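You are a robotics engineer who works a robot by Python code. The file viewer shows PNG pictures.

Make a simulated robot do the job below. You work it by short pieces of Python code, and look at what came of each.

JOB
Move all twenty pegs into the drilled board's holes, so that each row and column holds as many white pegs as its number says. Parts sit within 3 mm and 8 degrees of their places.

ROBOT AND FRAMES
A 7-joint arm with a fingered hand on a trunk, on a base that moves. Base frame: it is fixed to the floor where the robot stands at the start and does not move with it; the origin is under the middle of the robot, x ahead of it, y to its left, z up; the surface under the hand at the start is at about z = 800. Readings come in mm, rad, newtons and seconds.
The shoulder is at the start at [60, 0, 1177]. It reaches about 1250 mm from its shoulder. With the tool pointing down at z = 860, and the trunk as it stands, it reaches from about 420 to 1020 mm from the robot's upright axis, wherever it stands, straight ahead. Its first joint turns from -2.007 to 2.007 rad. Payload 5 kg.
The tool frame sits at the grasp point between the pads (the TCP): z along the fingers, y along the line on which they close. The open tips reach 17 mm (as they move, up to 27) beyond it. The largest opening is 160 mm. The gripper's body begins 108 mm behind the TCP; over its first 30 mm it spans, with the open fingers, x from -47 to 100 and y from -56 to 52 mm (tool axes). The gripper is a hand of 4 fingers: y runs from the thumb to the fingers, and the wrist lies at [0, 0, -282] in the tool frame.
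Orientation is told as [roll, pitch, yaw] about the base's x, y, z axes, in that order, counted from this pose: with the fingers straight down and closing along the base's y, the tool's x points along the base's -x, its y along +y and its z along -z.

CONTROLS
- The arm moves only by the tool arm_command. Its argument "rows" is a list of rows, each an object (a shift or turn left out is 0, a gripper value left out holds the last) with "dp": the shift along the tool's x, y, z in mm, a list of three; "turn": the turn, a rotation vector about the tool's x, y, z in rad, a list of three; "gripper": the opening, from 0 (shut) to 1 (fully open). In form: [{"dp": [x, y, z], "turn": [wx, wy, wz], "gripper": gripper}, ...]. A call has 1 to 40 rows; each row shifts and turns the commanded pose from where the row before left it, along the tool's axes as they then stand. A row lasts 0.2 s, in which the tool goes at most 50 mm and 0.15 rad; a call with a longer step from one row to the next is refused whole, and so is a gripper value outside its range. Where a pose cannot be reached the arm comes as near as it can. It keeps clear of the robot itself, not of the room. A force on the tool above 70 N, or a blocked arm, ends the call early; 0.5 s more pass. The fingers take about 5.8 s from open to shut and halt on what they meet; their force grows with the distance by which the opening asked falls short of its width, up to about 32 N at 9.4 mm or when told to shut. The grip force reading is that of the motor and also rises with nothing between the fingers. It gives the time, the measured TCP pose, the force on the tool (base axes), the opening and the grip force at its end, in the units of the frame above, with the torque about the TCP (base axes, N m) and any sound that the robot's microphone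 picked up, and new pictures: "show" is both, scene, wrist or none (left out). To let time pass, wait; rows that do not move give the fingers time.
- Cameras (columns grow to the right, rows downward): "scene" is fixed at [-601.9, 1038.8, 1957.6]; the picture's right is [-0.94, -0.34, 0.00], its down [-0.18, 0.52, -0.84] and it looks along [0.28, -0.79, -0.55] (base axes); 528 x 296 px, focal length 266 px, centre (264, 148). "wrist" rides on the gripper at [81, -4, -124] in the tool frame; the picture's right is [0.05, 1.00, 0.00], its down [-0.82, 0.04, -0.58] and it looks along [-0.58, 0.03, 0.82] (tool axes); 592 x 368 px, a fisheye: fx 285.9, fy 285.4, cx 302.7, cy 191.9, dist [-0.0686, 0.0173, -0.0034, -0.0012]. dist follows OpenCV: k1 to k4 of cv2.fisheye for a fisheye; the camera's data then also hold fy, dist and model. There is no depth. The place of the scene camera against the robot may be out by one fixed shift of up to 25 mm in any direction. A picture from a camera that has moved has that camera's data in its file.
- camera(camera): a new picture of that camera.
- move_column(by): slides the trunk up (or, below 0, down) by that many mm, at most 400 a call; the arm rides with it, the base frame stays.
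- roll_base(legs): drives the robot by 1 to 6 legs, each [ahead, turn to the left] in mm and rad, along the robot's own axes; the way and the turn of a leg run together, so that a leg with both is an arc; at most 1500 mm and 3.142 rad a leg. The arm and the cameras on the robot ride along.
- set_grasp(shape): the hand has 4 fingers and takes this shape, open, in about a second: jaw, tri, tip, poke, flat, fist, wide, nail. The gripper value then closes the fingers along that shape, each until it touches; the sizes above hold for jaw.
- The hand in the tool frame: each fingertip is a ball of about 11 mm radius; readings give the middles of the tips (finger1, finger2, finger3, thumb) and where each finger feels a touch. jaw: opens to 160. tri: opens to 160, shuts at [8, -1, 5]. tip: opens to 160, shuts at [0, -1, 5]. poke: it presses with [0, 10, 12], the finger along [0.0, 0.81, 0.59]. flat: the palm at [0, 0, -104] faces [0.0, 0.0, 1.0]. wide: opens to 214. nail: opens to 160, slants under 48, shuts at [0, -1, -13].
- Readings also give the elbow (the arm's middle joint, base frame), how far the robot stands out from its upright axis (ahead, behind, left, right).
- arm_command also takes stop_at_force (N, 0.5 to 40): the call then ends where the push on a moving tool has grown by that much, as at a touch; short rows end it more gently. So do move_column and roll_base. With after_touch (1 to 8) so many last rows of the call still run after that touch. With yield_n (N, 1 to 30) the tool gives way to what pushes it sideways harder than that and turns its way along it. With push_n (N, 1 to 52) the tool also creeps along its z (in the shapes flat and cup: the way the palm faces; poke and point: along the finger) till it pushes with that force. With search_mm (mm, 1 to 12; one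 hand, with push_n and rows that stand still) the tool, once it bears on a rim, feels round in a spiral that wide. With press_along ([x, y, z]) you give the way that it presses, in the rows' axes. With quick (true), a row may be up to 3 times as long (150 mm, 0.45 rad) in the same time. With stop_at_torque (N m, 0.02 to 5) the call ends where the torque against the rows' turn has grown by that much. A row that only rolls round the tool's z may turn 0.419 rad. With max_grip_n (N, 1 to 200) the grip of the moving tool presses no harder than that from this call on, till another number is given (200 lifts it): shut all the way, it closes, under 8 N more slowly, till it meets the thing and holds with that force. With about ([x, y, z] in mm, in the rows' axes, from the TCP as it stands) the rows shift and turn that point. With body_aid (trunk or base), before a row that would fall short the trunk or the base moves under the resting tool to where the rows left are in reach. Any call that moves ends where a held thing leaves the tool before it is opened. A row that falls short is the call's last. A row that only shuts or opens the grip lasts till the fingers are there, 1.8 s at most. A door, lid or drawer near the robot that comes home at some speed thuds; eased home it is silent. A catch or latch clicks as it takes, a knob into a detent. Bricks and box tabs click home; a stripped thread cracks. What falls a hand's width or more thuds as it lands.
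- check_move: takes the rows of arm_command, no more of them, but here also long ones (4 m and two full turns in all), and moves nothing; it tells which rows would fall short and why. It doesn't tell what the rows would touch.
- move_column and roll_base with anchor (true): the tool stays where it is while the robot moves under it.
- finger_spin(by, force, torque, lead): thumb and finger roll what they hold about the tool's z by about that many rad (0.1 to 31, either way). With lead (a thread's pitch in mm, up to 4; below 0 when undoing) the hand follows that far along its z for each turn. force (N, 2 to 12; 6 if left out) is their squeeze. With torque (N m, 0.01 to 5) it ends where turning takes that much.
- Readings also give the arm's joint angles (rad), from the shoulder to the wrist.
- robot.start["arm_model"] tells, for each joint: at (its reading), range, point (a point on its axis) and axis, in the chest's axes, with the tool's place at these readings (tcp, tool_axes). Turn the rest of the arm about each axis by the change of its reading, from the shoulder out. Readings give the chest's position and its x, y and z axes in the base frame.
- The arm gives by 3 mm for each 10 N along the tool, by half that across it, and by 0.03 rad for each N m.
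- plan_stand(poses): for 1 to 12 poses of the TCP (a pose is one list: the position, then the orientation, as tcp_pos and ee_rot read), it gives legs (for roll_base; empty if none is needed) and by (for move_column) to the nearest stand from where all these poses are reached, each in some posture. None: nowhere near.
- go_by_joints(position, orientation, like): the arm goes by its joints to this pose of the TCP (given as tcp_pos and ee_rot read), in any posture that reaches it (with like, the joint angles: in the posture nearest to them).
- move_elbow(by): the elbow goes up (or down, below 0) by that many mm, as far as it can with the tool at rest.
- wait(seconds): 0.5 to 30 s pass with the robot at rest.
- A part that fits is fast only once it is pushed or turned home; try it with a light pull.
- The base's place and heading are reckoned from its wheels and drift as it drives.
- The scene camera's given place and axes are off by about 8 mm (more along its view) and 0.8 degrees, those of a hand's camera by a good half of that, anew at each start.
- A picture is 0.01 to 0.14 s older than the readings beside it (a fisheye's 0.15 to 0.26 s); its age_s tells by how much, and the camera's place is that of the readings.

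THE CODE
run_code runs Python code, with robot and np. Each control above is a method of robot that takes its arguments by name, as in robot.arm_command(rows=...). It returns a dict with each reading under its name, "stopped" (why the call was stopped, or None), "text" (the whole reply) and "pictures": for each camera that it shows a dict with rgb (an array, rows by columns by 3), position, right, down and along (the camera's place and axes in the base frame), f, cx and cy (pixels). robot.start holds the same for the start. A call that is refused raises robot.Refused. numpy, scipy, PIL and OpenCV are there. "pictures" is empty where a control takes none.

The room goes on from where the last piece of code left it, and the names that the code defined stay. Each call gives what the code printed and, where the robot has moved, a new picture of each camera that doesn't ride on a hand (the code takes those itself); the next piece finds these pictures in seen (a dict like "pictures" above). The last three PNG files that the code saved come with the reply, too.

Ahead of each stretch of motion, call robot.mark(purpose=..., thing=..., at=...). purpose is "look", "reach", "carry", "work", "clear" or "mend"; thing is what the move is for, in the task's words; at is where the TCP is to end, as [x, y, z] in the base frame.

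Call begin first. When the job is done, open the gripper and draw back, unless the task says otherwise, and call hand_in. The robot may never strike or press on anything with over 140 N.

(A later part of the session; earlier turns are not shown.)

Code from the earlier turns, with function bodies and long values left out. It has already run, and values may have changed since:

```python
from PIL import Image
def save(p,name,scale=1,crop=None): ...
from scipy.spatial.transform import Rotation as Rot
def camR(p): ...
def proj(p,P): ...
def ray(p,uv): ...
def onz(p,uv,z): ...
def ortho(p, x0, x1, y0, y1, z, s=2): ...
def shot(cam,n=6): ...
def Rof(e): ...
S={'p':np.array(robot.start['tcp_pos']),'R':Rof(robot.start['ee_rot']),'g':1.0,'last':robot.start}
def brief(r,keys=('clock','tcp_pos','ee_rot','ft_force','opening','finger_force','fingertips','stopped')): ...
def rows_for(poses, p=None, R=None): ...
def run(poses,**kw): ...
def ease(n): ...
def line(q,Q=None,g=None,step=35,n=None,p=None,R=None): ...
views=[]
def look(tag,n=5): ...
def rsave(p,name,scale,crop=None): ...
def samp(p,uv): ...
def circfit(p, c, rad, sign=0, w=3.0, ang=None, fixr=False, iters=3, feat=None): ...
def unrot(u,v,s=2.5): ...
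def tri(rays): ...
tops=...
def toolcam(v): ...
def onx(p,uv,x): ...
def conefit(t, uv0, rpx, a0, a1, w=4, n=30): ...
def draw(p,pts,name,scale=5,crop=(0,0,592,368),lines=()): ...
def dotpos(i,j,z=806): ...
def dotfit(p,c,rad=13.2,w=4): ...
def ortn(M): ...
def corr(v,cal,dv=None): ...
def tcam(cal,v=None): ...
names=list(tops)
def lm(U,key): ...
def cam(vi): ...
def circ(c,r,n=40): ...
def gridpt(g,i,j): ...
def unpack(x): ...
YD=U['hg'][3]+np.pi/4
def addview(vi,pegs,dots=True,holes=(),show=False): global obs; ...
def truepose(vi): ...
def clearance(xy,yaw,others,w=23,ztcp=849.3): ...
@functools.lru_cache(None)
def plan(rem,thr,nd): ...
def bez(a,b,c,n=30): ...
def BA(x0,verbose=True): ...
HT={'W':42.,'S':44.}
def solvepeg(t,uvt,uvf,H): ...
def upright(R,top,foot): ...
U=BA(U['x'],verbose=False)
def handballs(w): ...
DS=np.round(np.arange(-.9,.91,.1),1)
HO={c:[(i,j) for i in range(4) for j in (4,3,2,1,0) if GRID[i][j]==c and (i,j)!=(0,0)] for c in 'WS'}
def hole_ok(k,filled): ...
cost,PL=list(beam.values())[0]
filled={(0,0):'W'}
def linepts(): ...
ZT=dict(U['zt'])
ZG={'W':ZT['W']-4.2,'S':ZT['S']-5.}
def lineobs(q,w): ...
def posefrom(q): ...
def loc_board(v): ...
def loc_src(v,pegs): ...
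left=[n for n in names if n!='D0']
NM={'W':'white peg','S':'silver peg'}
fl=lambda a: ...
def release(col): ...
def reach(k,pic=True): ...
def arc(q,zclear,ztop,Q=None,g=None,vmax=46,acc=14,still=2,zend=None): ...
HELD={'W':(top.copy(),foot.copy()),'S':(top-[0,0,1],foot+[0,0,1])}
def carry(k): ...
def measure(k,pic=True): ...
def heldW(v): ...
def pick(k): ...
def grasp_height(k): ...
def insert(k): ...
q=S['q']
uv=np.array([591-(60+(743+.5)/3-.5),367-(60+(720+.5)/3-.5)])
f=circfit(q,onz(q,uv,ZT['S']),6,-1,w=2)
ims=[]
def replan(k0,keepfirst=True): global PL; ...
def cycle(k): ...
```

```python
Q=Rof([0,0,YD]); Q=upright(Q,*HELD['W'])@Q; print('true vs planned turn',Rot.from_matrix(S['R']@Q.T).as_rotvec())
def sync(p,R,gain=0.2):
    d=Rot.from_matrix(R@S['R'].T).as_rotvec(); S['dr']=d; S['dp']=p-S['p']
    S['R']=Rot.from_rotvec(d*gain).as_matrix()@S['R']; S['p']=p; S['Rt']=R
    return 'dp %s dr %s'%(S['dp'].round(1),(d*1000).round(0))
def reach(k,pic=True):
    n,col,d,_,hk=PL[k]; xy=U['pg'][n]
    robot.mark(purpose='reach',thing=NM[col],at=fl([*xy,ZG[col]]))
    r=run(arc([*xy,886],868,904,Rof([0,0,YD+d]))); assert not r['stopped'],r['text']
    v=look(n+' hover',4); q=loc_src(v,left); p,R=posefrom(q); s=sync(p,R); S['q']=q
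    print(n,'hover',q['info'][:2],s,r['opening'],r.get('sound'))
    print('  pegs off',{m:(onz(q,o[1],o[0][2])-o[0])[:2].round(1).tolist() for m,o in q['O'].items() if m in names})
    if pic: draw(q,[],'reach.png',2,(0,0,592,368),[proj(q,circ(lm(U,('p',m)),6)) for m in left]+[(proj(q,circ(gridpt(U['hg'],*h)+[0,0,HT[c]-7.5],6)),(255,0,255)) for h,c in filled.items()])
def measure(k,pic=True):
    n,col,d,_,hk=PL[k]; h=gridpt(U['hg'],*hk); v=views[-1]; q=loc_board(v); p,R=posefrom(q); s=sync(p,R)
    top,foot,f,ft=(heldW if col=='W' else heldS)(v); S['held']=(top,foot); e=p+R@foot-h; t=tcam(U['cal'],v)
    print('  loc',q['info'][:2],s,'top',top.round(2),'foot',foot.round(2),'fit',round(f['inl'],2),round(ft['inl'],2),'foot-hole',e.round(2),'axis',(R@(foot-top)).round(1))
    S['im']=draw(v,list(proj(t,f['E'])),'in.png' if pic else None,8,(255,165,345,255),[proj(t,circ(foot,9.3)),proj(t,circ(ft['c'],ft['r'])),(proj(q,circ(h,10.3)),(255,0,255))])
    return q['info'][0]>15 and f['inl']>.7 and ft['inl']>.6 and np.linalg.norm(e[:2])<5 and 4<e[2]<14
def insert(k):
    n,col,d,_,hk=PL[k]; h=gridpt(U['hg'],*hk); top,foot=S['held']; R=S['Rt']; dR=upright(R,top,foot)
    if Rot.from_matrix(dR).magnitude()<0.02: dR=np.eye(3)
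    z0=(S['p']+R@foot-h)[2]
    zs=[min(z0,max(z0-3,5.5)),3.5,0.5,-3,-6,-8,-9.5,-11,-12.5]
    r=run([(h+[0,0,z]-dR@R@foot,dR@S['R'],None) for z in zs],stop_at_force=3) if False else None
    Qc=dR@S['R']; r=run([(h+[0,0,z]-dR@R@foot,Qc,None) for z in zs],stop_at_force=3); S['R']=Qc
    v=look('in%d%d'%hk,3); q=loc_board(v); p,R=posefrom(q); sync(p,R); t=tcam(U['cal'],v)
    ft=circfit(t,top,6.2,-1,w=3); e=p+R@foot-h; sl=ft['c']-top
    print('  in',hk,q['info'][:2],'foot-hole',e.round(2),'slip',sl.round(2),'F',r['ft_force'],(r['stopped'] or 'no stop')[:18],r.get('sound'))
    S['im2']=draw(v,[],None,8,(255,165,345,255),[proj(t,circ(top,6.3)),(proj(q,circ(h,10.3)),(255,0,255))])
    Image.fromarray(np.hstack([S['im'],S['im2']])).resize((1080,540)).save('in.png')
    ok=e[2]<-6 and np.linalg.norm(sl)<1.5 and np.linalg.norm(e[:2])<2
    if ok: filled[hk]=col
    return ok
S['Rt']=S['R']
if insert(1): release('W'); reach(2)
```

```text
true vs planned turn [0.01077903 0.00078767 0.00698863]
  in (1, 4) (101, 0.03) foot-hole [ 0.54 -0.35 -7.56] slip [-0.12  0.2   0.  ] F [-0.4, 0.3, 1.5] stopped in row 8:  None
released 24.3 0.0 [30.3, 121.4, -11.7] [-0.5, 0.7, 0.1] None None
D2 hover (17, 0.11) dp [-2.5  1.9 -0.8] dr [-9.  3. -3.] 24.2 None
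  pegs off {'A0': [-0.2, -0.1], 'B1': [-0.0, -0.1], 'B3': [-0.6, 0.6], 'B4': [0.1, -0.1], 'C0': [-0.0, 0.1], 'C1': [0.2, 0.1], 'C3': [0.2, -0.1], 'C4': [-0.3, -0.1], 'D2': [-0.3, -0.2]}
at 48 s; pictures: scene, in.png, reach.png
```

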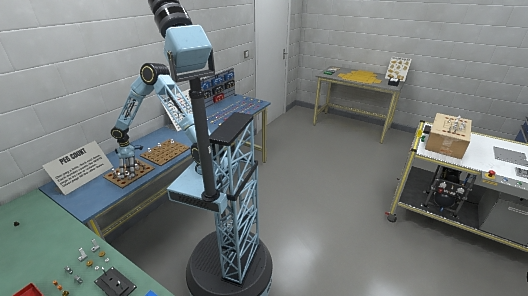

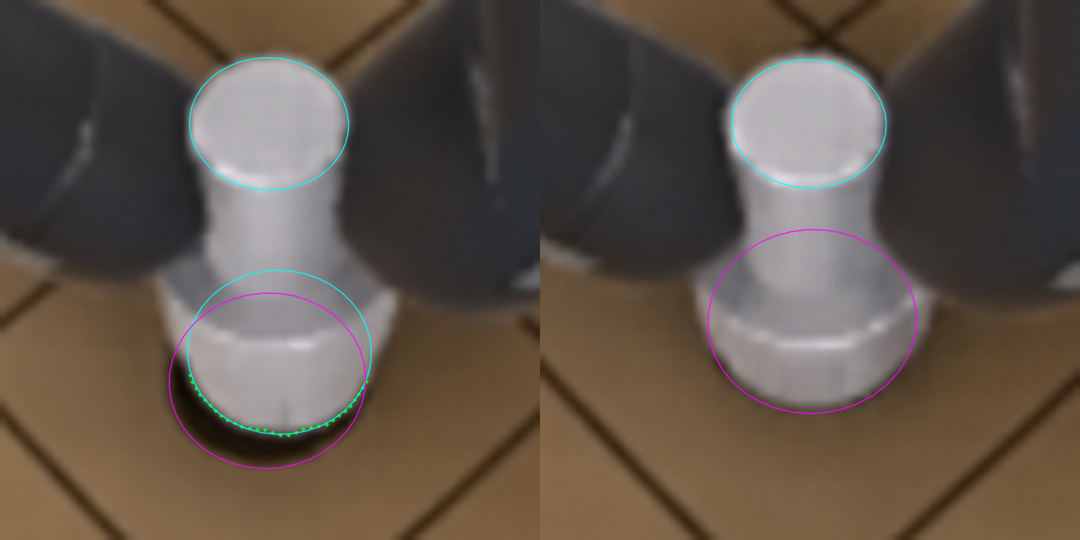

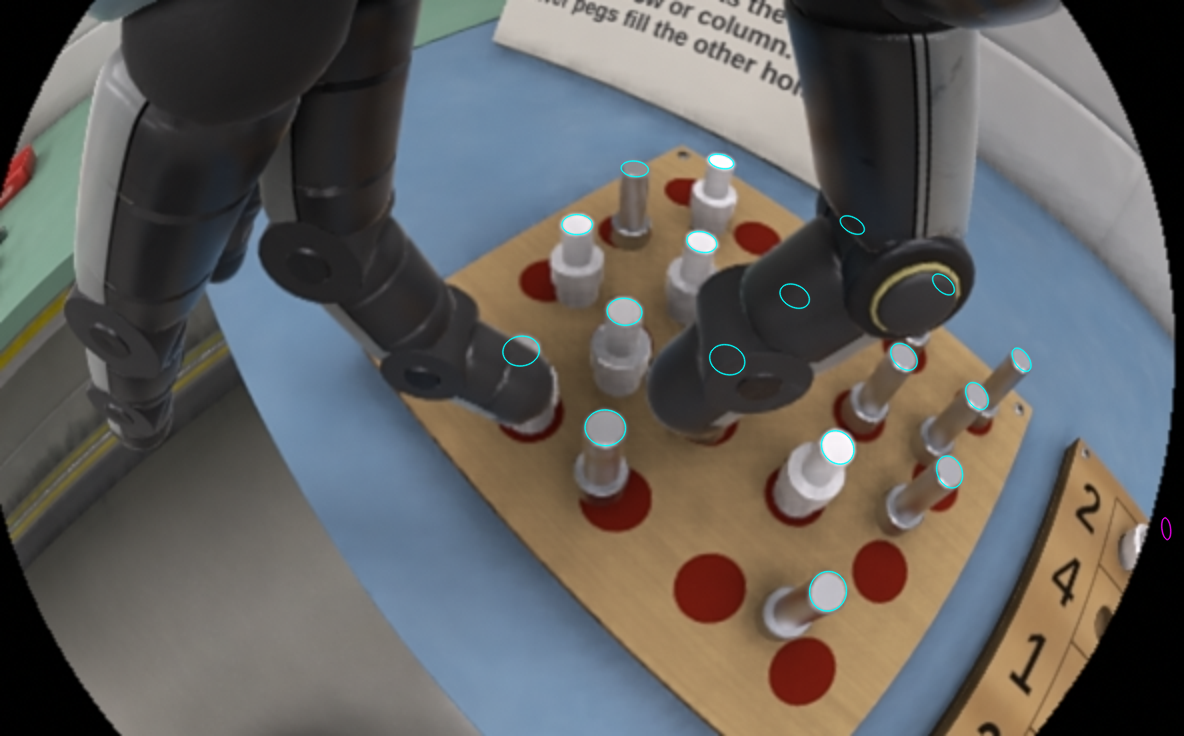

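```python
HELD['S']=(np.array([-.2,-.1,-4.]),np.array([-.2,-2.2,40.]))
def carry(k):
    n,col,d,_,hk=PL[k]; h=gridpt(U['hg'],*hk); tp,ft=HELD[col]; Q=Rof([0,0,YD]); Q=upright(Q,tp,ft)@Q
    tg=h+[0,0,10]-Q@ft; ps=arc(tg,890,919,Q,zend=886)
    c=robot.check_move(rows=rows_for(ps)[0])['text']; assert c.startswith('every row'),c
    robot.mark(purpose='carry',thing=NM[col],at=fl(tg-[0,0,17.5]))
    r=run(ps); assert not r['stopped'],r['text']
    print('at mouth',hk,r['opening'],r['finger_force'],r['ft_force'],r['joint angles'][-1],r.get('sound'))
    look('mouth%d%d'%hk,6)
pick(2); carry(2); grasp_height(2)
v=views[-1]; t=tcam(U['cal'],v); q=loc_board(v); zf=S['zf']
a=draw(v,[],None,10,(260,165,340,255)); b=draw(v,[],None,10,(260,165,340,255),[proj(t,circ([0,0,zf-44],6)),proj(t,circ([0,-2,zf],9.2)),proj(t,circ([0,-1.6,zf-10],9.2)),(proj(q,circ(gridpt(U['hg'],0,4),10.3)),(255,0,255))])
Image.fromarray(np.hstack([a,b])).save('a.png')
```

```text
D2 shut [692.6, -38.3, 849.3] 10.2 10.2 [-0.1, -0.5, 0.2]
at mouth (0, 4) 10.1 9.6 [-0.6, -0.9, -1.3] -2.506 None
  grasp (16, 0.08) [-0.    0.04 37.94]
at 54 s; pictures: scene, a.png
```

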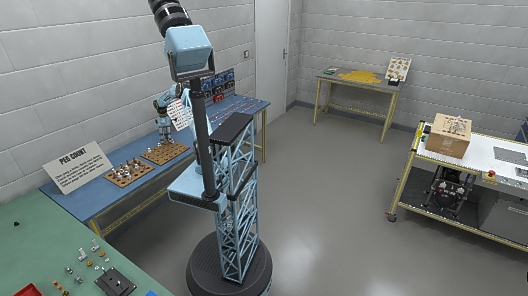

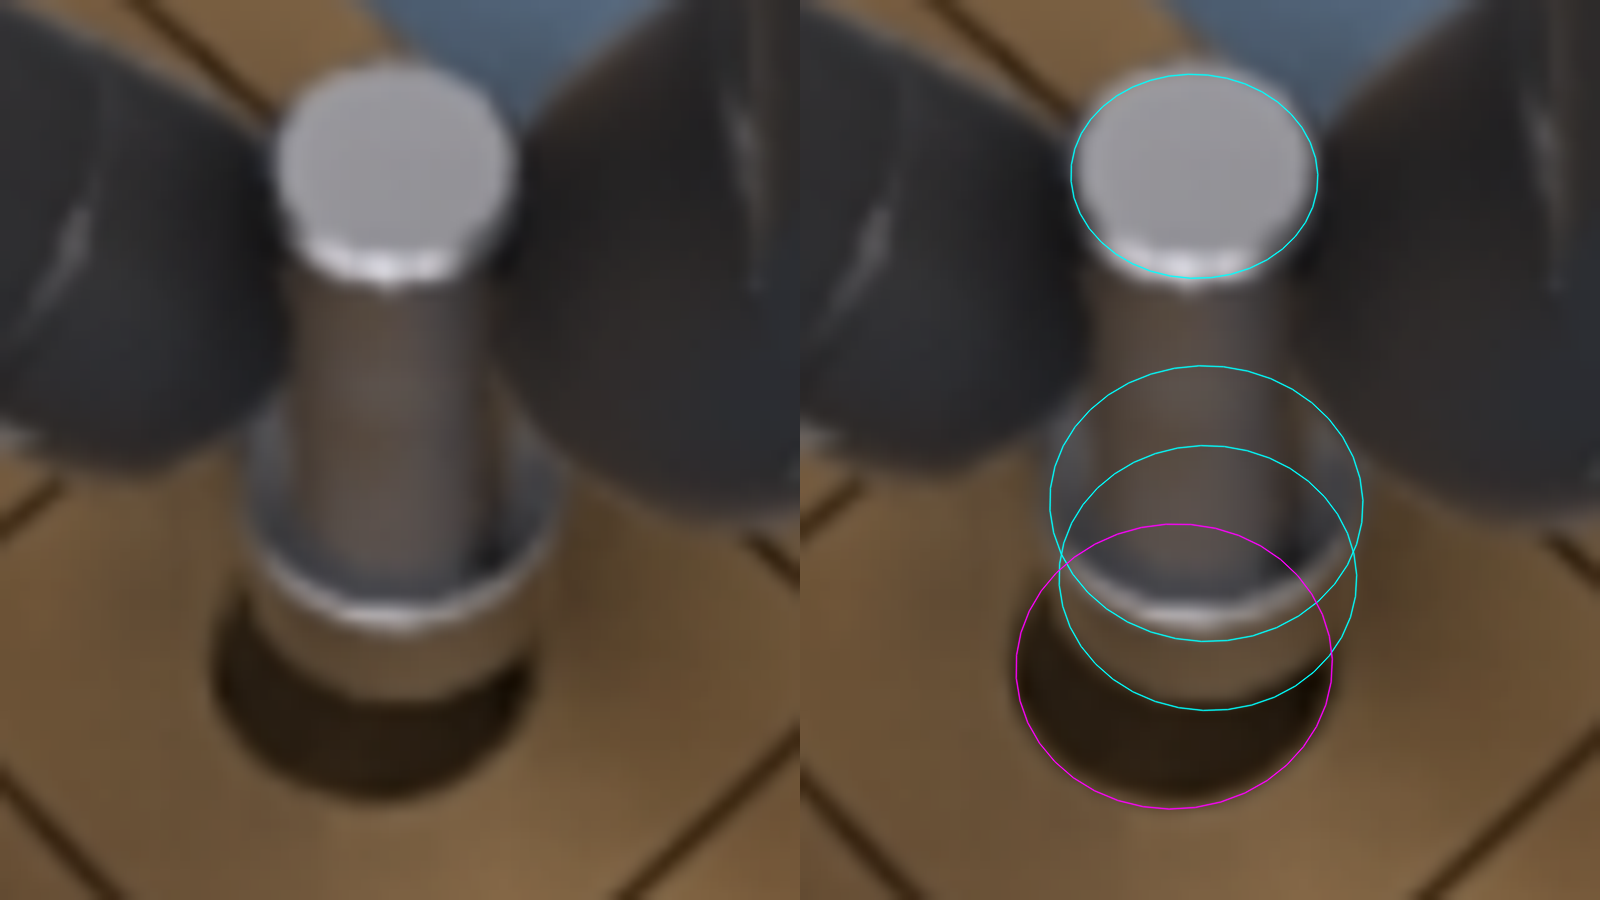

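```python
def heldS(v):
    t=tcam(U['cal'],v); zf=S['zf']; ft=circfit(t,[0,0,zf-44],6.1,-1,w=3)
    rg=circfit(t,[ft['c'][0],-1.3,zf-11.5],9.4,w=2.5,ang=np.radians(np.linspace(-95,95,36)),feat=[0.6,0,-1],fixr=True)
    g=ft['c']+(rg['c']-ft['c'])*44/32.5
    f=circfit(t,g,9.4,w=2.2,ang=np.radians(np.linspace(-55,55,30)),fixr=True,feat=[-.5,-.5,-1],iters=4)
    print('  ring',rg['c'].round(2),round(rg['inl'],2),'->',g.round(2))
    assert np.linalg.norm(f['c']-g)<1.0,(f['c'],g)
    return ft['c'],0.7*f['c']+0.3*g,f,ft
if measure(2) and insert(2): release('S'); reach(3)
```

```text
ring [-0.23 -1.18 27.24] 0.97 -> [-0.27 -1.65 38.74]
  loc (126, 0.01) dp [ 2.6 -1.3 -0.2] dr [-3.  4. -5.] top [-0.09  0.17 -5.26] foot [-0.56 -1.48 38.74] fit 1.0 0.71 foot-hole [ 2.38 -0.69 11.13] axis [  0.    0.5 -44. ]
  in (0, 4) (112, 0.01) foot-hole [-0.24  0.29 -8.43] slip [-0.18  0.01  0.  ] F [1.5, 0.5, 1.5] stopped in row 9:  None
released 24.1 0.1 [30.1, 123.8, -14.1] [-0.6, 1.0, 1.3] None None
D1 hover (13, 0.08) dp [-1.4  1.3 -0.3] dr [-3.  1.  5.] 24.2 None
  pegs off {'A0': [-0.1, -0.0], 'B1': [-0.4, 0.1], 'C0': [0.1, 0.0], 'C3': [0.1, 0.0], 'C4': [-0.2, -0.0], 'D1': [0.3, 0.0]}
at 62 s; pictures: scene, in.png, reach.png
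```

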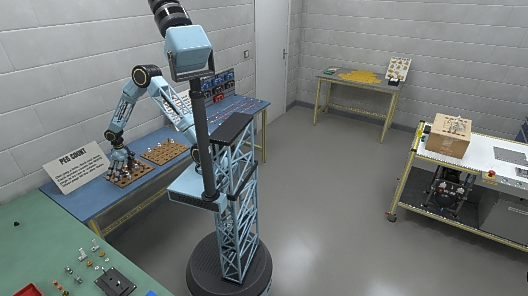

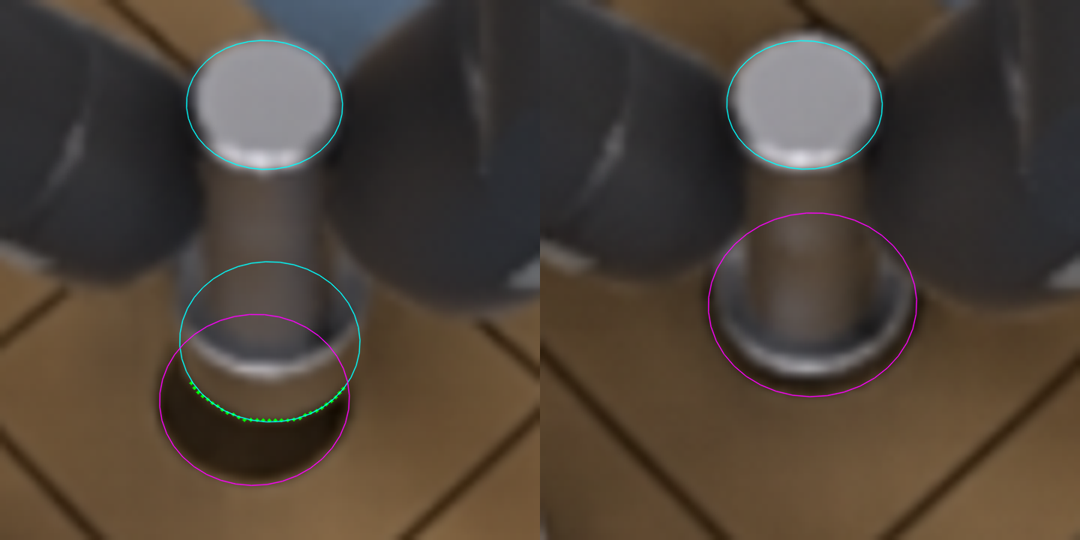

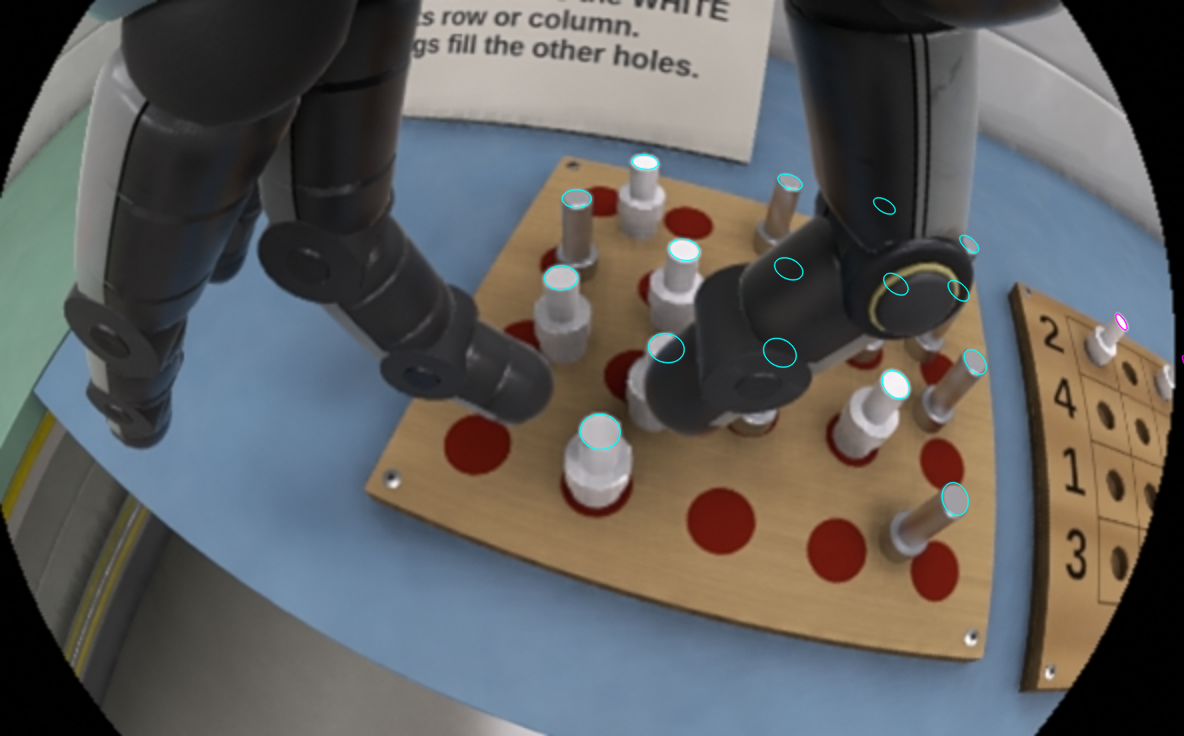

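```python
HELD['S']=(np.array([-.2,.1,-4.8]),np.array([-.3,-1.7,39.2]))
cycle(3)
```

```text
D1 shut [701.5, -1.0, 849.5] 10.6 9.8 [0.2, -0.2, -0.1]
at mouth (1, 3) 10.1 9.6 [0.4, 0.2, 0.2] -2.426 None
  grasp (10, 0.08) [ 0.33  0.34 38.2 ]
  loc (138, 0.02) dp [ 1.  -2.   0.4] dr [-5. -5.  2.] top [-0.24  0.01 -3.  ] foot [ 0.01 -1.49 39.  ] fit 1.0 0.96 foot-hole [ 0.75 -1.77 10.17] axis [ -0.3   0.1 -42. ]
  in (1, 3) (129, 0.04) foot-hole [-0.48  0.42 -2.16] slip [ 0.31 -0.01  0.  ] F [-0.1, 0.4, 0.3] stopped in row 6:  None
CHECK insert
at 70 s; pictures: scene, in.png
```

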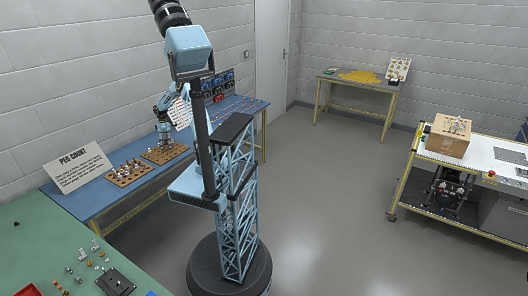

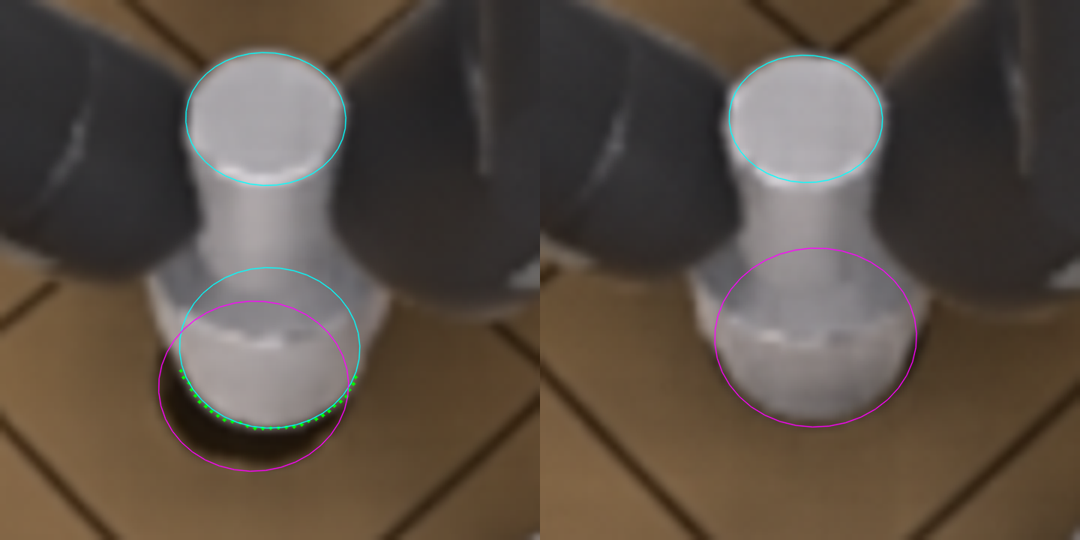

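```python
def insert(k,again=False):
    n,col,d,_,hk=PL[k]; h=gridpt(U['hg'],*hk); top,foot=S['held']; R=S['Rt']; dR=upright(R,top,foot)
    if again or Rot.from_matrix(dR).magnitude()<0.025: dR=np.eye(3)
    z0=(S['p']+R@foot-h)[2]
    zs=[min(z0,max(z0-3,5.5)),3.5,0.5,-3,-6,-8,-9.5,-11,-12.5,-13.5]
    if again: zs=[z for z in zs[1:] if z<z0-0.5]
    Qc=dR@S['R']; r=run([(h+[0,0,z]-dR@R@foot+(0 if again else BIAS),Qc,None) for z in zs],stop_at_force=4); S['R']=Qc
    v=look('in%d%d'%hk,3); q=loc_board(v); p,R=posefrom(q); sync(p,R); t=tcam(U['cal'],v)
    ft=circfit(t,top,6.2,-1,w=3); e=p+R@foot-h; sl=ft['c']-top
    print('  in',hk,q['info'][:2],'foot-hole',e.round(2),'slip',sl.round(2),'F',r['ft_force'],(r['stopped'] or 'no stop')[:18],r.get('sound'))
    S['im2']=draw(v,[],None,8,(255,165,345,255),[proj(t,circ(top,6.3)),(proj(q,circ(h,10.3)),(255,0,255))])
    Image.fromarray(np.hstack([S['im'],S['im2']])).resize((1080,540)).save('in.png')
    ok=e[2]<-6 and np.linalg.norm(sl)<1.5 and np.linalg.norm(e[:2])<2
    if ok: filled[hk]=col
    return ok
BIAS=np.array([0.2,-0.1,0])
if insert(3,True): release('W'); reach(4)
```

```text
in (1, 3) (123, 0.0) foot-hole [ 0.71  0.24 -8.24] slip [0.03 0.06 0.  ] F [-0.5, -0.1, 0.9] stopped in row 6:  None
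released 24.8 0.0 [29.5, 123.5, -14.1] [0.5, -1.2, -0.3] None None
C1 hover (12, 0.11) dp [0.1 1.4 0.4] dr [2. 5. 1.] 24.8 None
  pegs off {'A2': [-0.2, -0.1], 'B2': [-0.1, -0.1], 'B3': [0.1, 0.2], 'B4': [0.3, -0.2], 'C0': [0.1, 0.1], 'C1': [-0.1, -0.1], 'C2': [-0.2, -0.1], 'C3': [0.0, 0.0]}
at 77 s; pictures: scene, in.png, reach.png
```

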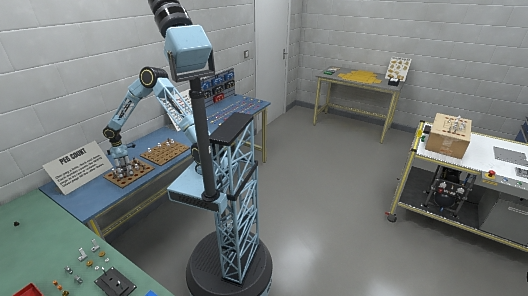

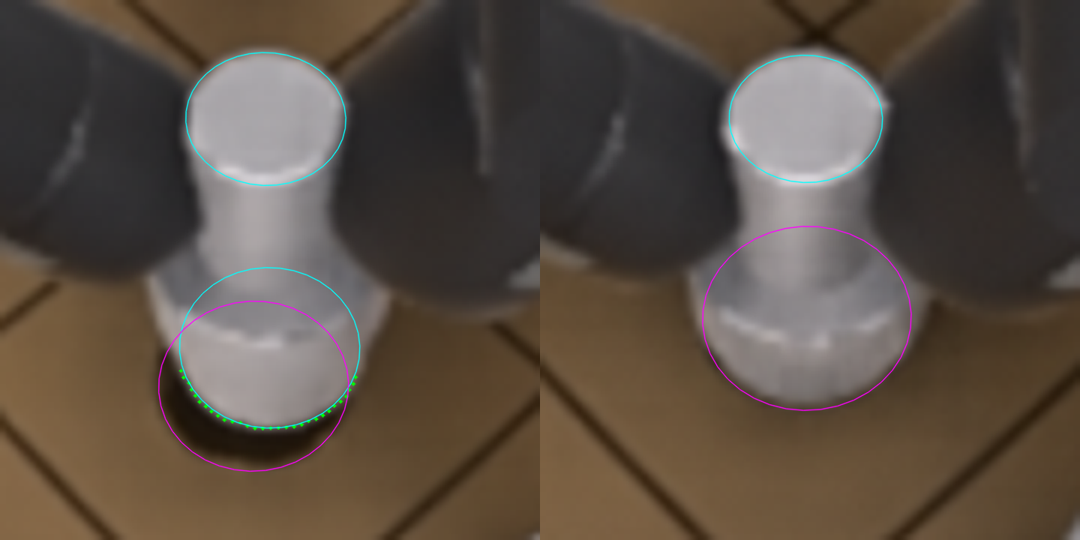

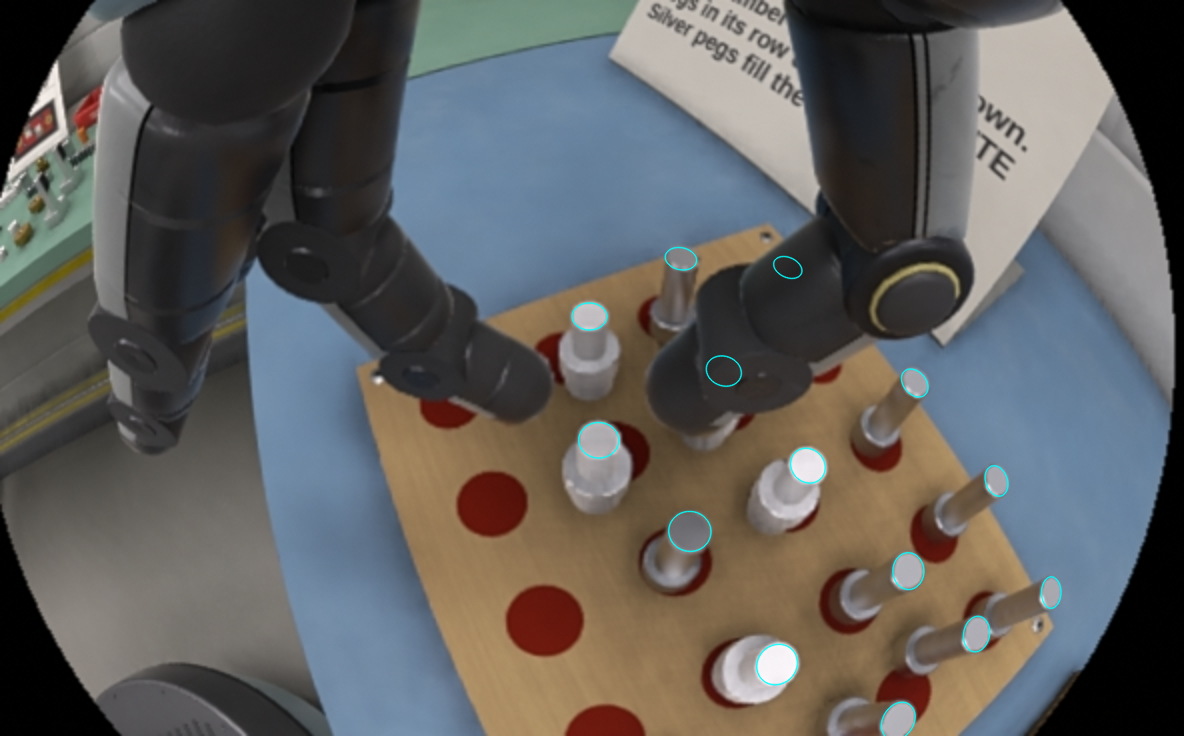

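```python
PRE=np.array([-1.1,1.3,0])
HELD['W']=(np.array([-.2,-.1,-3.3]),np.array([-.1,-1.9,38.7]))
def carry(k):
    n,col,d,_,hk=PL[k]; h=gridpt(U['hg'],*hk); tp,ft=HELD[col]; Q=Rof([0,0,YD]); Q=upright(Q,tp,ft)@Q
    tg=h+[0,0,9.5]-Q@ft; ps=arc(tg+PRE,890,919,Q,zend=886)
    c=robot.check_move(rows=rows_for(ps)[0])['text']; assert c.startswith('every row'),c
    robot.mark(purpose='carry',thing=NM[col],at=fl(tg-[0,0,17.5]))
    r=run(ps); assert not r['stopped'],r['text']
    print('at mouth',hk,r['opening'],r['finger_force'],r['ft_force'],r['joint angles'][-1],r.get('sound'))
    look('mouth%d%d'%hk,6)
cycle(4)
```

```text
C1 shut [732.2, -18.4, 848.0] 12.0 6.4 [-0.8, -0.8, 2.1]
at mouth (1, 2) 9.3 10.5 [0.0, -0.5, -0.4] -2.363 None
  grasp (10, 0.14) [-1.33 -0.48 36.83]
  loc (144, 0.05) dp [-1.3 -1.  -1.2] dr [3. 1. 0.] top [-0.91  0.09 -4.37] foot [-1.08 -1.66 37.63] fit 1.0 0.96 foot-hole [-1.72  1.05  9.35] axis [  0.2   0.3 -42. ]
  in (1, 2) (139, 0.04) foot-hole [ 0.81 -0.14 -6.53] slip [-0.16  0.01  0.  ] F [-0.8, 1.4, 1.0] stopped in row 8:  None
released 23.5 0.0 [29.5, 124.0, -13.9] [-0.2, -0.3, -0.2] None None
C2 hover (18, 0.1) dp [0.2 0.9 0.1] dr [-0.  4. -2.] 23.5 None
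  pegs off {'A0': [-0.1, 0.0], 'A3': [0.0, -0.1], 'B1': [-0.1, 0.0], 'B3': [0.2, 0.2], 'B4': [-0.3, -0.2], 'B5': [0.0, 0.2], 'C0': [0.1, -0.2], 'C2': [-0.6, -0.3], 'C3': [0.2, -0.1], 'C4': [-0.3, -0.3]}
at 89 s; pictures: scene, in.png, reach.png
```

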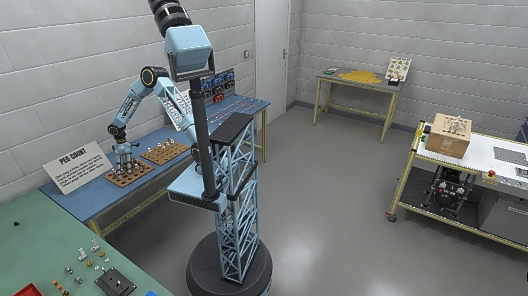

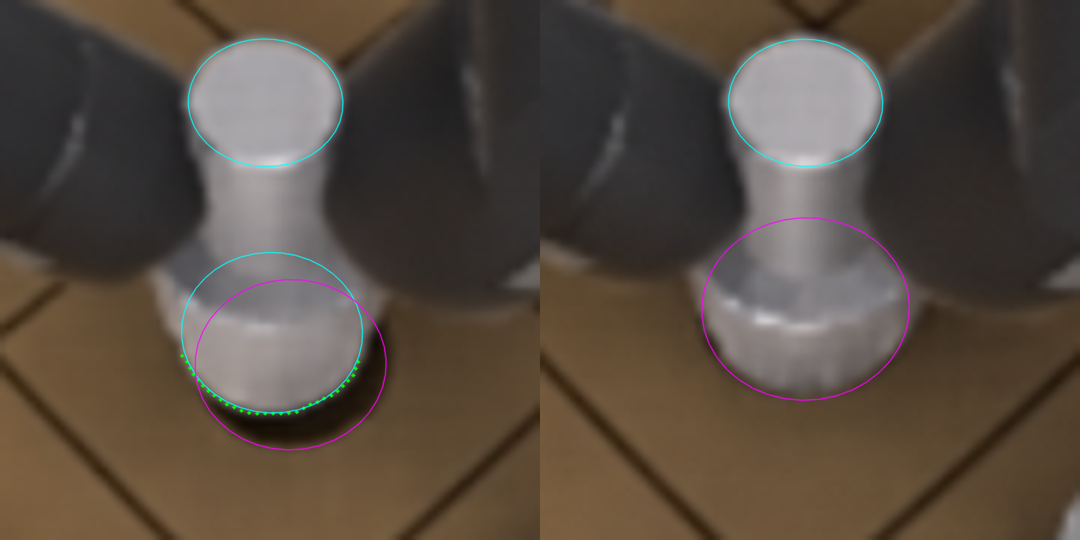

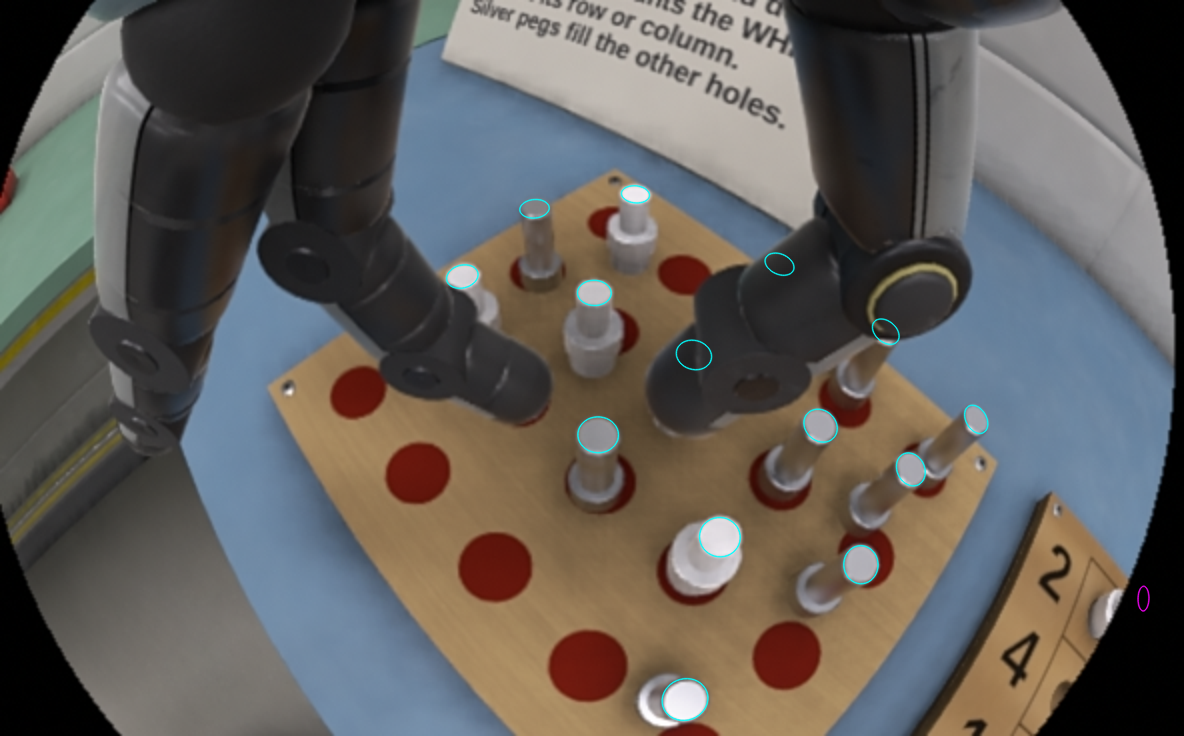

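```python
BIAS=np.zeros(3); PRE=np.array([-.4,1.1,0])
def placed(q,show=True):
    out={}
    for h,c in filled.items():
        P=gridpt(U['hg'],*h)+[0,0,HT[c]-7.8]; u=proj(q,P)
        if 12<u[1]<356 and np.hypot(u[0]-302,u[1]-190)<265:
            f=circfit(q,P,6.1,-1,w=2.5)
            if f and f['inl']>.65 and 5.4<f['r']<6.9: out[h]=(f['c']-P)[:2].round(1).tolist()
    print('  placed tops off',out)
    if show: draw(q,[],'board.png',2,(0,60,592,368),[proj(q,circ(gridpt(U['hg'],*h)+[0,0,HT[c]-7.8],6)) for h,c in filled.items()])
def cycle(k):
    pick(k); carry(k); grasp_height(k); placed(loc_board(views[-1]))
    if not measure(k): print('CHECK mouth'); return
    if not insert(k): print('CHECK insert'); return
    release(PL[k][1])
    if k+1<len(PL): reach(k+1)
cycle(5)
```

```text
C2 shut [733.3, -58.6, 849.5] 9.6 9.3 [-0.5, -0.2, -0.4]
at mouth (0, 3) 9.6 10.4 [-0.6, -0.3, -0.4] -2.45 None
  grasp (15, 0.06) [-2.1  -0.57 38.13]
  placed tops off {(1, 4): [0.1, -0.3], (0, 4): [-0.4, -0.2], (1, 3): [-0.0, 0.4], (1, 2): [0.9, 0.9]}
  ring [-2.67 -0.5  27.43] 0.92 -> [-2.36 -1.22 38.93]
  loc (135, 0.01) dp [ 1.1 -1.8 -1.6] dr [ 6. -2.  4.] top [-3.56  1.51 -5.07] foot [-2.87 -1.16 38.93] fit 1.0 0.75 foot-hole [2.67 1.36 8.25] axis [ -0.1  -0.9 -44.1]
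  in (0, 3) (123, 0.01) foot-hole [-0.28 -0.26 -8.55] slip [0.   0.03 0.  ] F [0.9, 1.5, 0.2] stopped in row 10: None
released 23.4 0.1 [29.6, 118.1, -9.2] [0.4, 0.7, -0.2] None None
B1 hover (14, 0.15) dp [-1.1  0.9 -1.5] dr [-5. -5. -2.] 23.4 None
  pegs off {'A2': [0.4, 0.0], 'B0': [0.8, -0.7], 'B1': [-0.4, -0.1], 'B2': [0.1, -0.2], 'B3': [-0.0, 0.2]}
at 103 s; pictures: scene, board.png, in.png, reach.png
```

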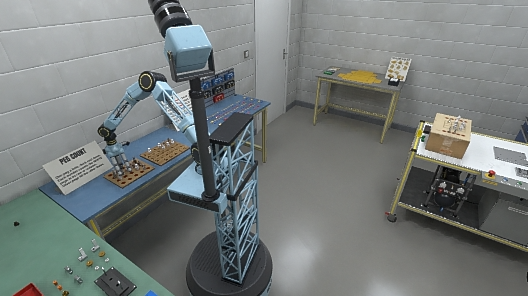

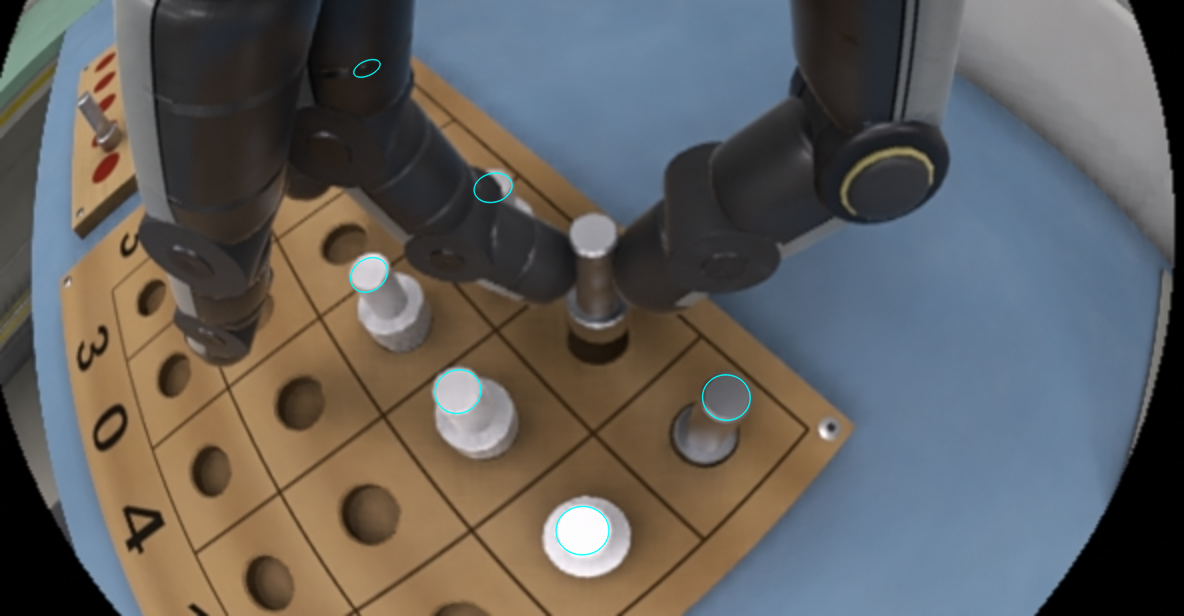

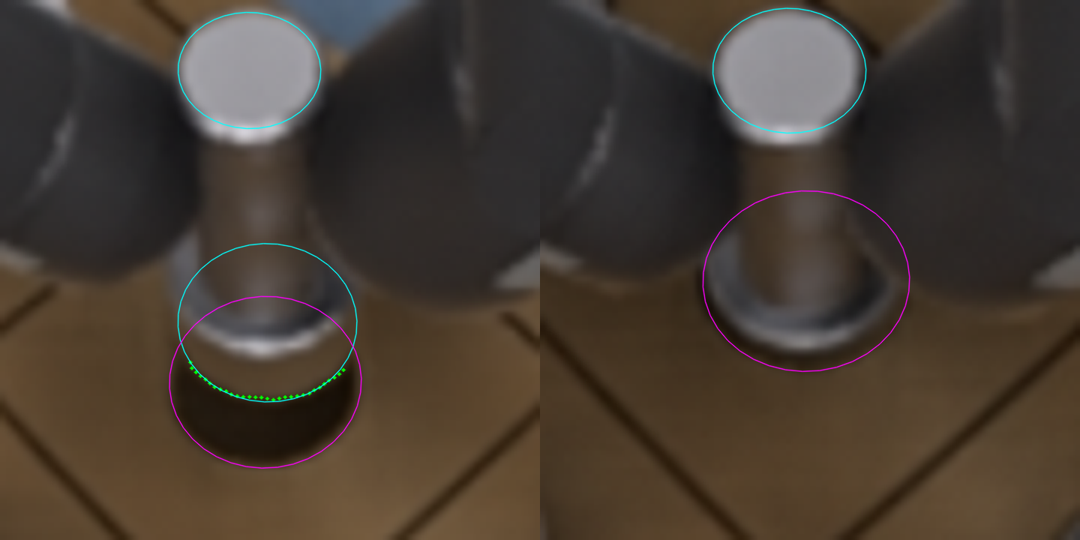

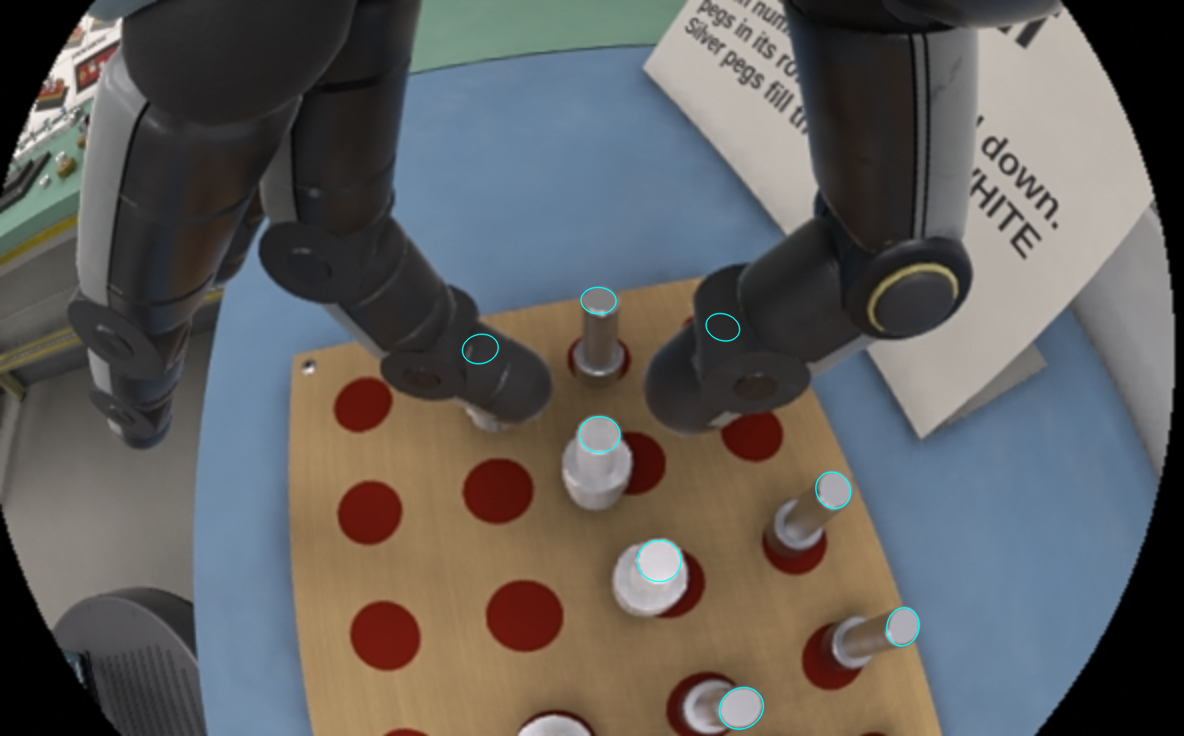

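```python
def pick(k):
    n,col,d,_,hk=PL[k]; q=S['q']; xy=U['pg'][n].copy()
    assert n in q['O'],'peg not seen'
    m=onz(q,q['O'][n][1],ZT[col])[:2]; assert np.linalg.norm(m-xy)<1.6
    m=xy+0.3*(m-xy)
    Q=Rof([0,0,YD+d]); tg=np.r_[m,ZG[col]+0.3]+Q@[-0.2,0.,0]
    ps=line(tg,Q,n=3); ps=[(np.r_[tg[:2],a[2]],Q,None) for a,_,_ in ps]
    r=run(ps); assert not r['stopped'] and abs(r['ft_force'][2])<3,r['text']
    p,R=posefrom(loc_src(look(n+' down',3),left)); o=R.T@(np.r_[m,p[2]-5]-p); print(n,'peg in tool',o.round(2))
    assert np.abs(o[:2]).max()<4
    ps=[]; b=S['p']
    if abs(o[0])>1.3 or abs(o[1])>2: b=S['p']+R@[o[0]*.8,o[1]*.8,0]; ps=[(b,S['R'],None)]
    r=run(ps+[(b,S['R'],0.0)],max_grip_n=10); print(n,'shut',r['tcp_pos'],r['opening'],r['finger_force'],r['ft_force'])
    S['vshut']=look(n+' shut',3)
    assert 5<r['opening']<14,r['text']
    left.remove(n)
cycle(6)
```

```text
B1 peg in tool [ 0.35 -0.59  5.  ]
B1 shut [781.2, -24.6, 850.1] 10.2 10.3 [-0.6, -0.4, -0.6]
at mouth (1, 0) 10.2 9.9 [-0.6, -0.2, -0.1] -2.246 None
  grasp (12, 0.15) [ 0.29 -0.34 38.1 ]
  placed tops off {(0, 2): [0.6, -0.2], (1, 2): [1.0, -0.5]}
  loc (101, 0.01) dp [ 1.1 -0.8  0.1] dr [ 1. -2.  6.] top [-0.13 -0.11 -3.1 ] foot [-0.11 -2.67 38.9 ] fit 1.0 0.96 foot-hole [ 1.2  -0.27  9.38] axis [  0.6  -0.6 -42.1]
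  in (1, 0) (95, 0.01) foot-hole [ 0.61 -0.12 -7.93] slip [-0.16 -0.15  0.  ] F [0.1, 0.1, 1.3] stopped in row 9:  None
released 24.6 0.1 [29.7, 121.3, -12.4] [-0.2, -0.2, -0.3] None None
A0 hover (16, 0.15) dp [-1.3  2.3 -0.7] dr [-3.  4. -2.] 24.6 None
  pegs off {'A0': [-0.1, -0.1], 'A1': [0.3, 0.1], 'A2': [0.6, 0.0], 'A3': [-0.2, 0.8], 'B0': [0.8, -0.1], 'B2': [-0.1, -0.1], 'B3': [0.2, 0.3], 'C0': [-0.2, 0.2]}
at 115 s; pictures: scene, board.png, in.png, reach.png
```

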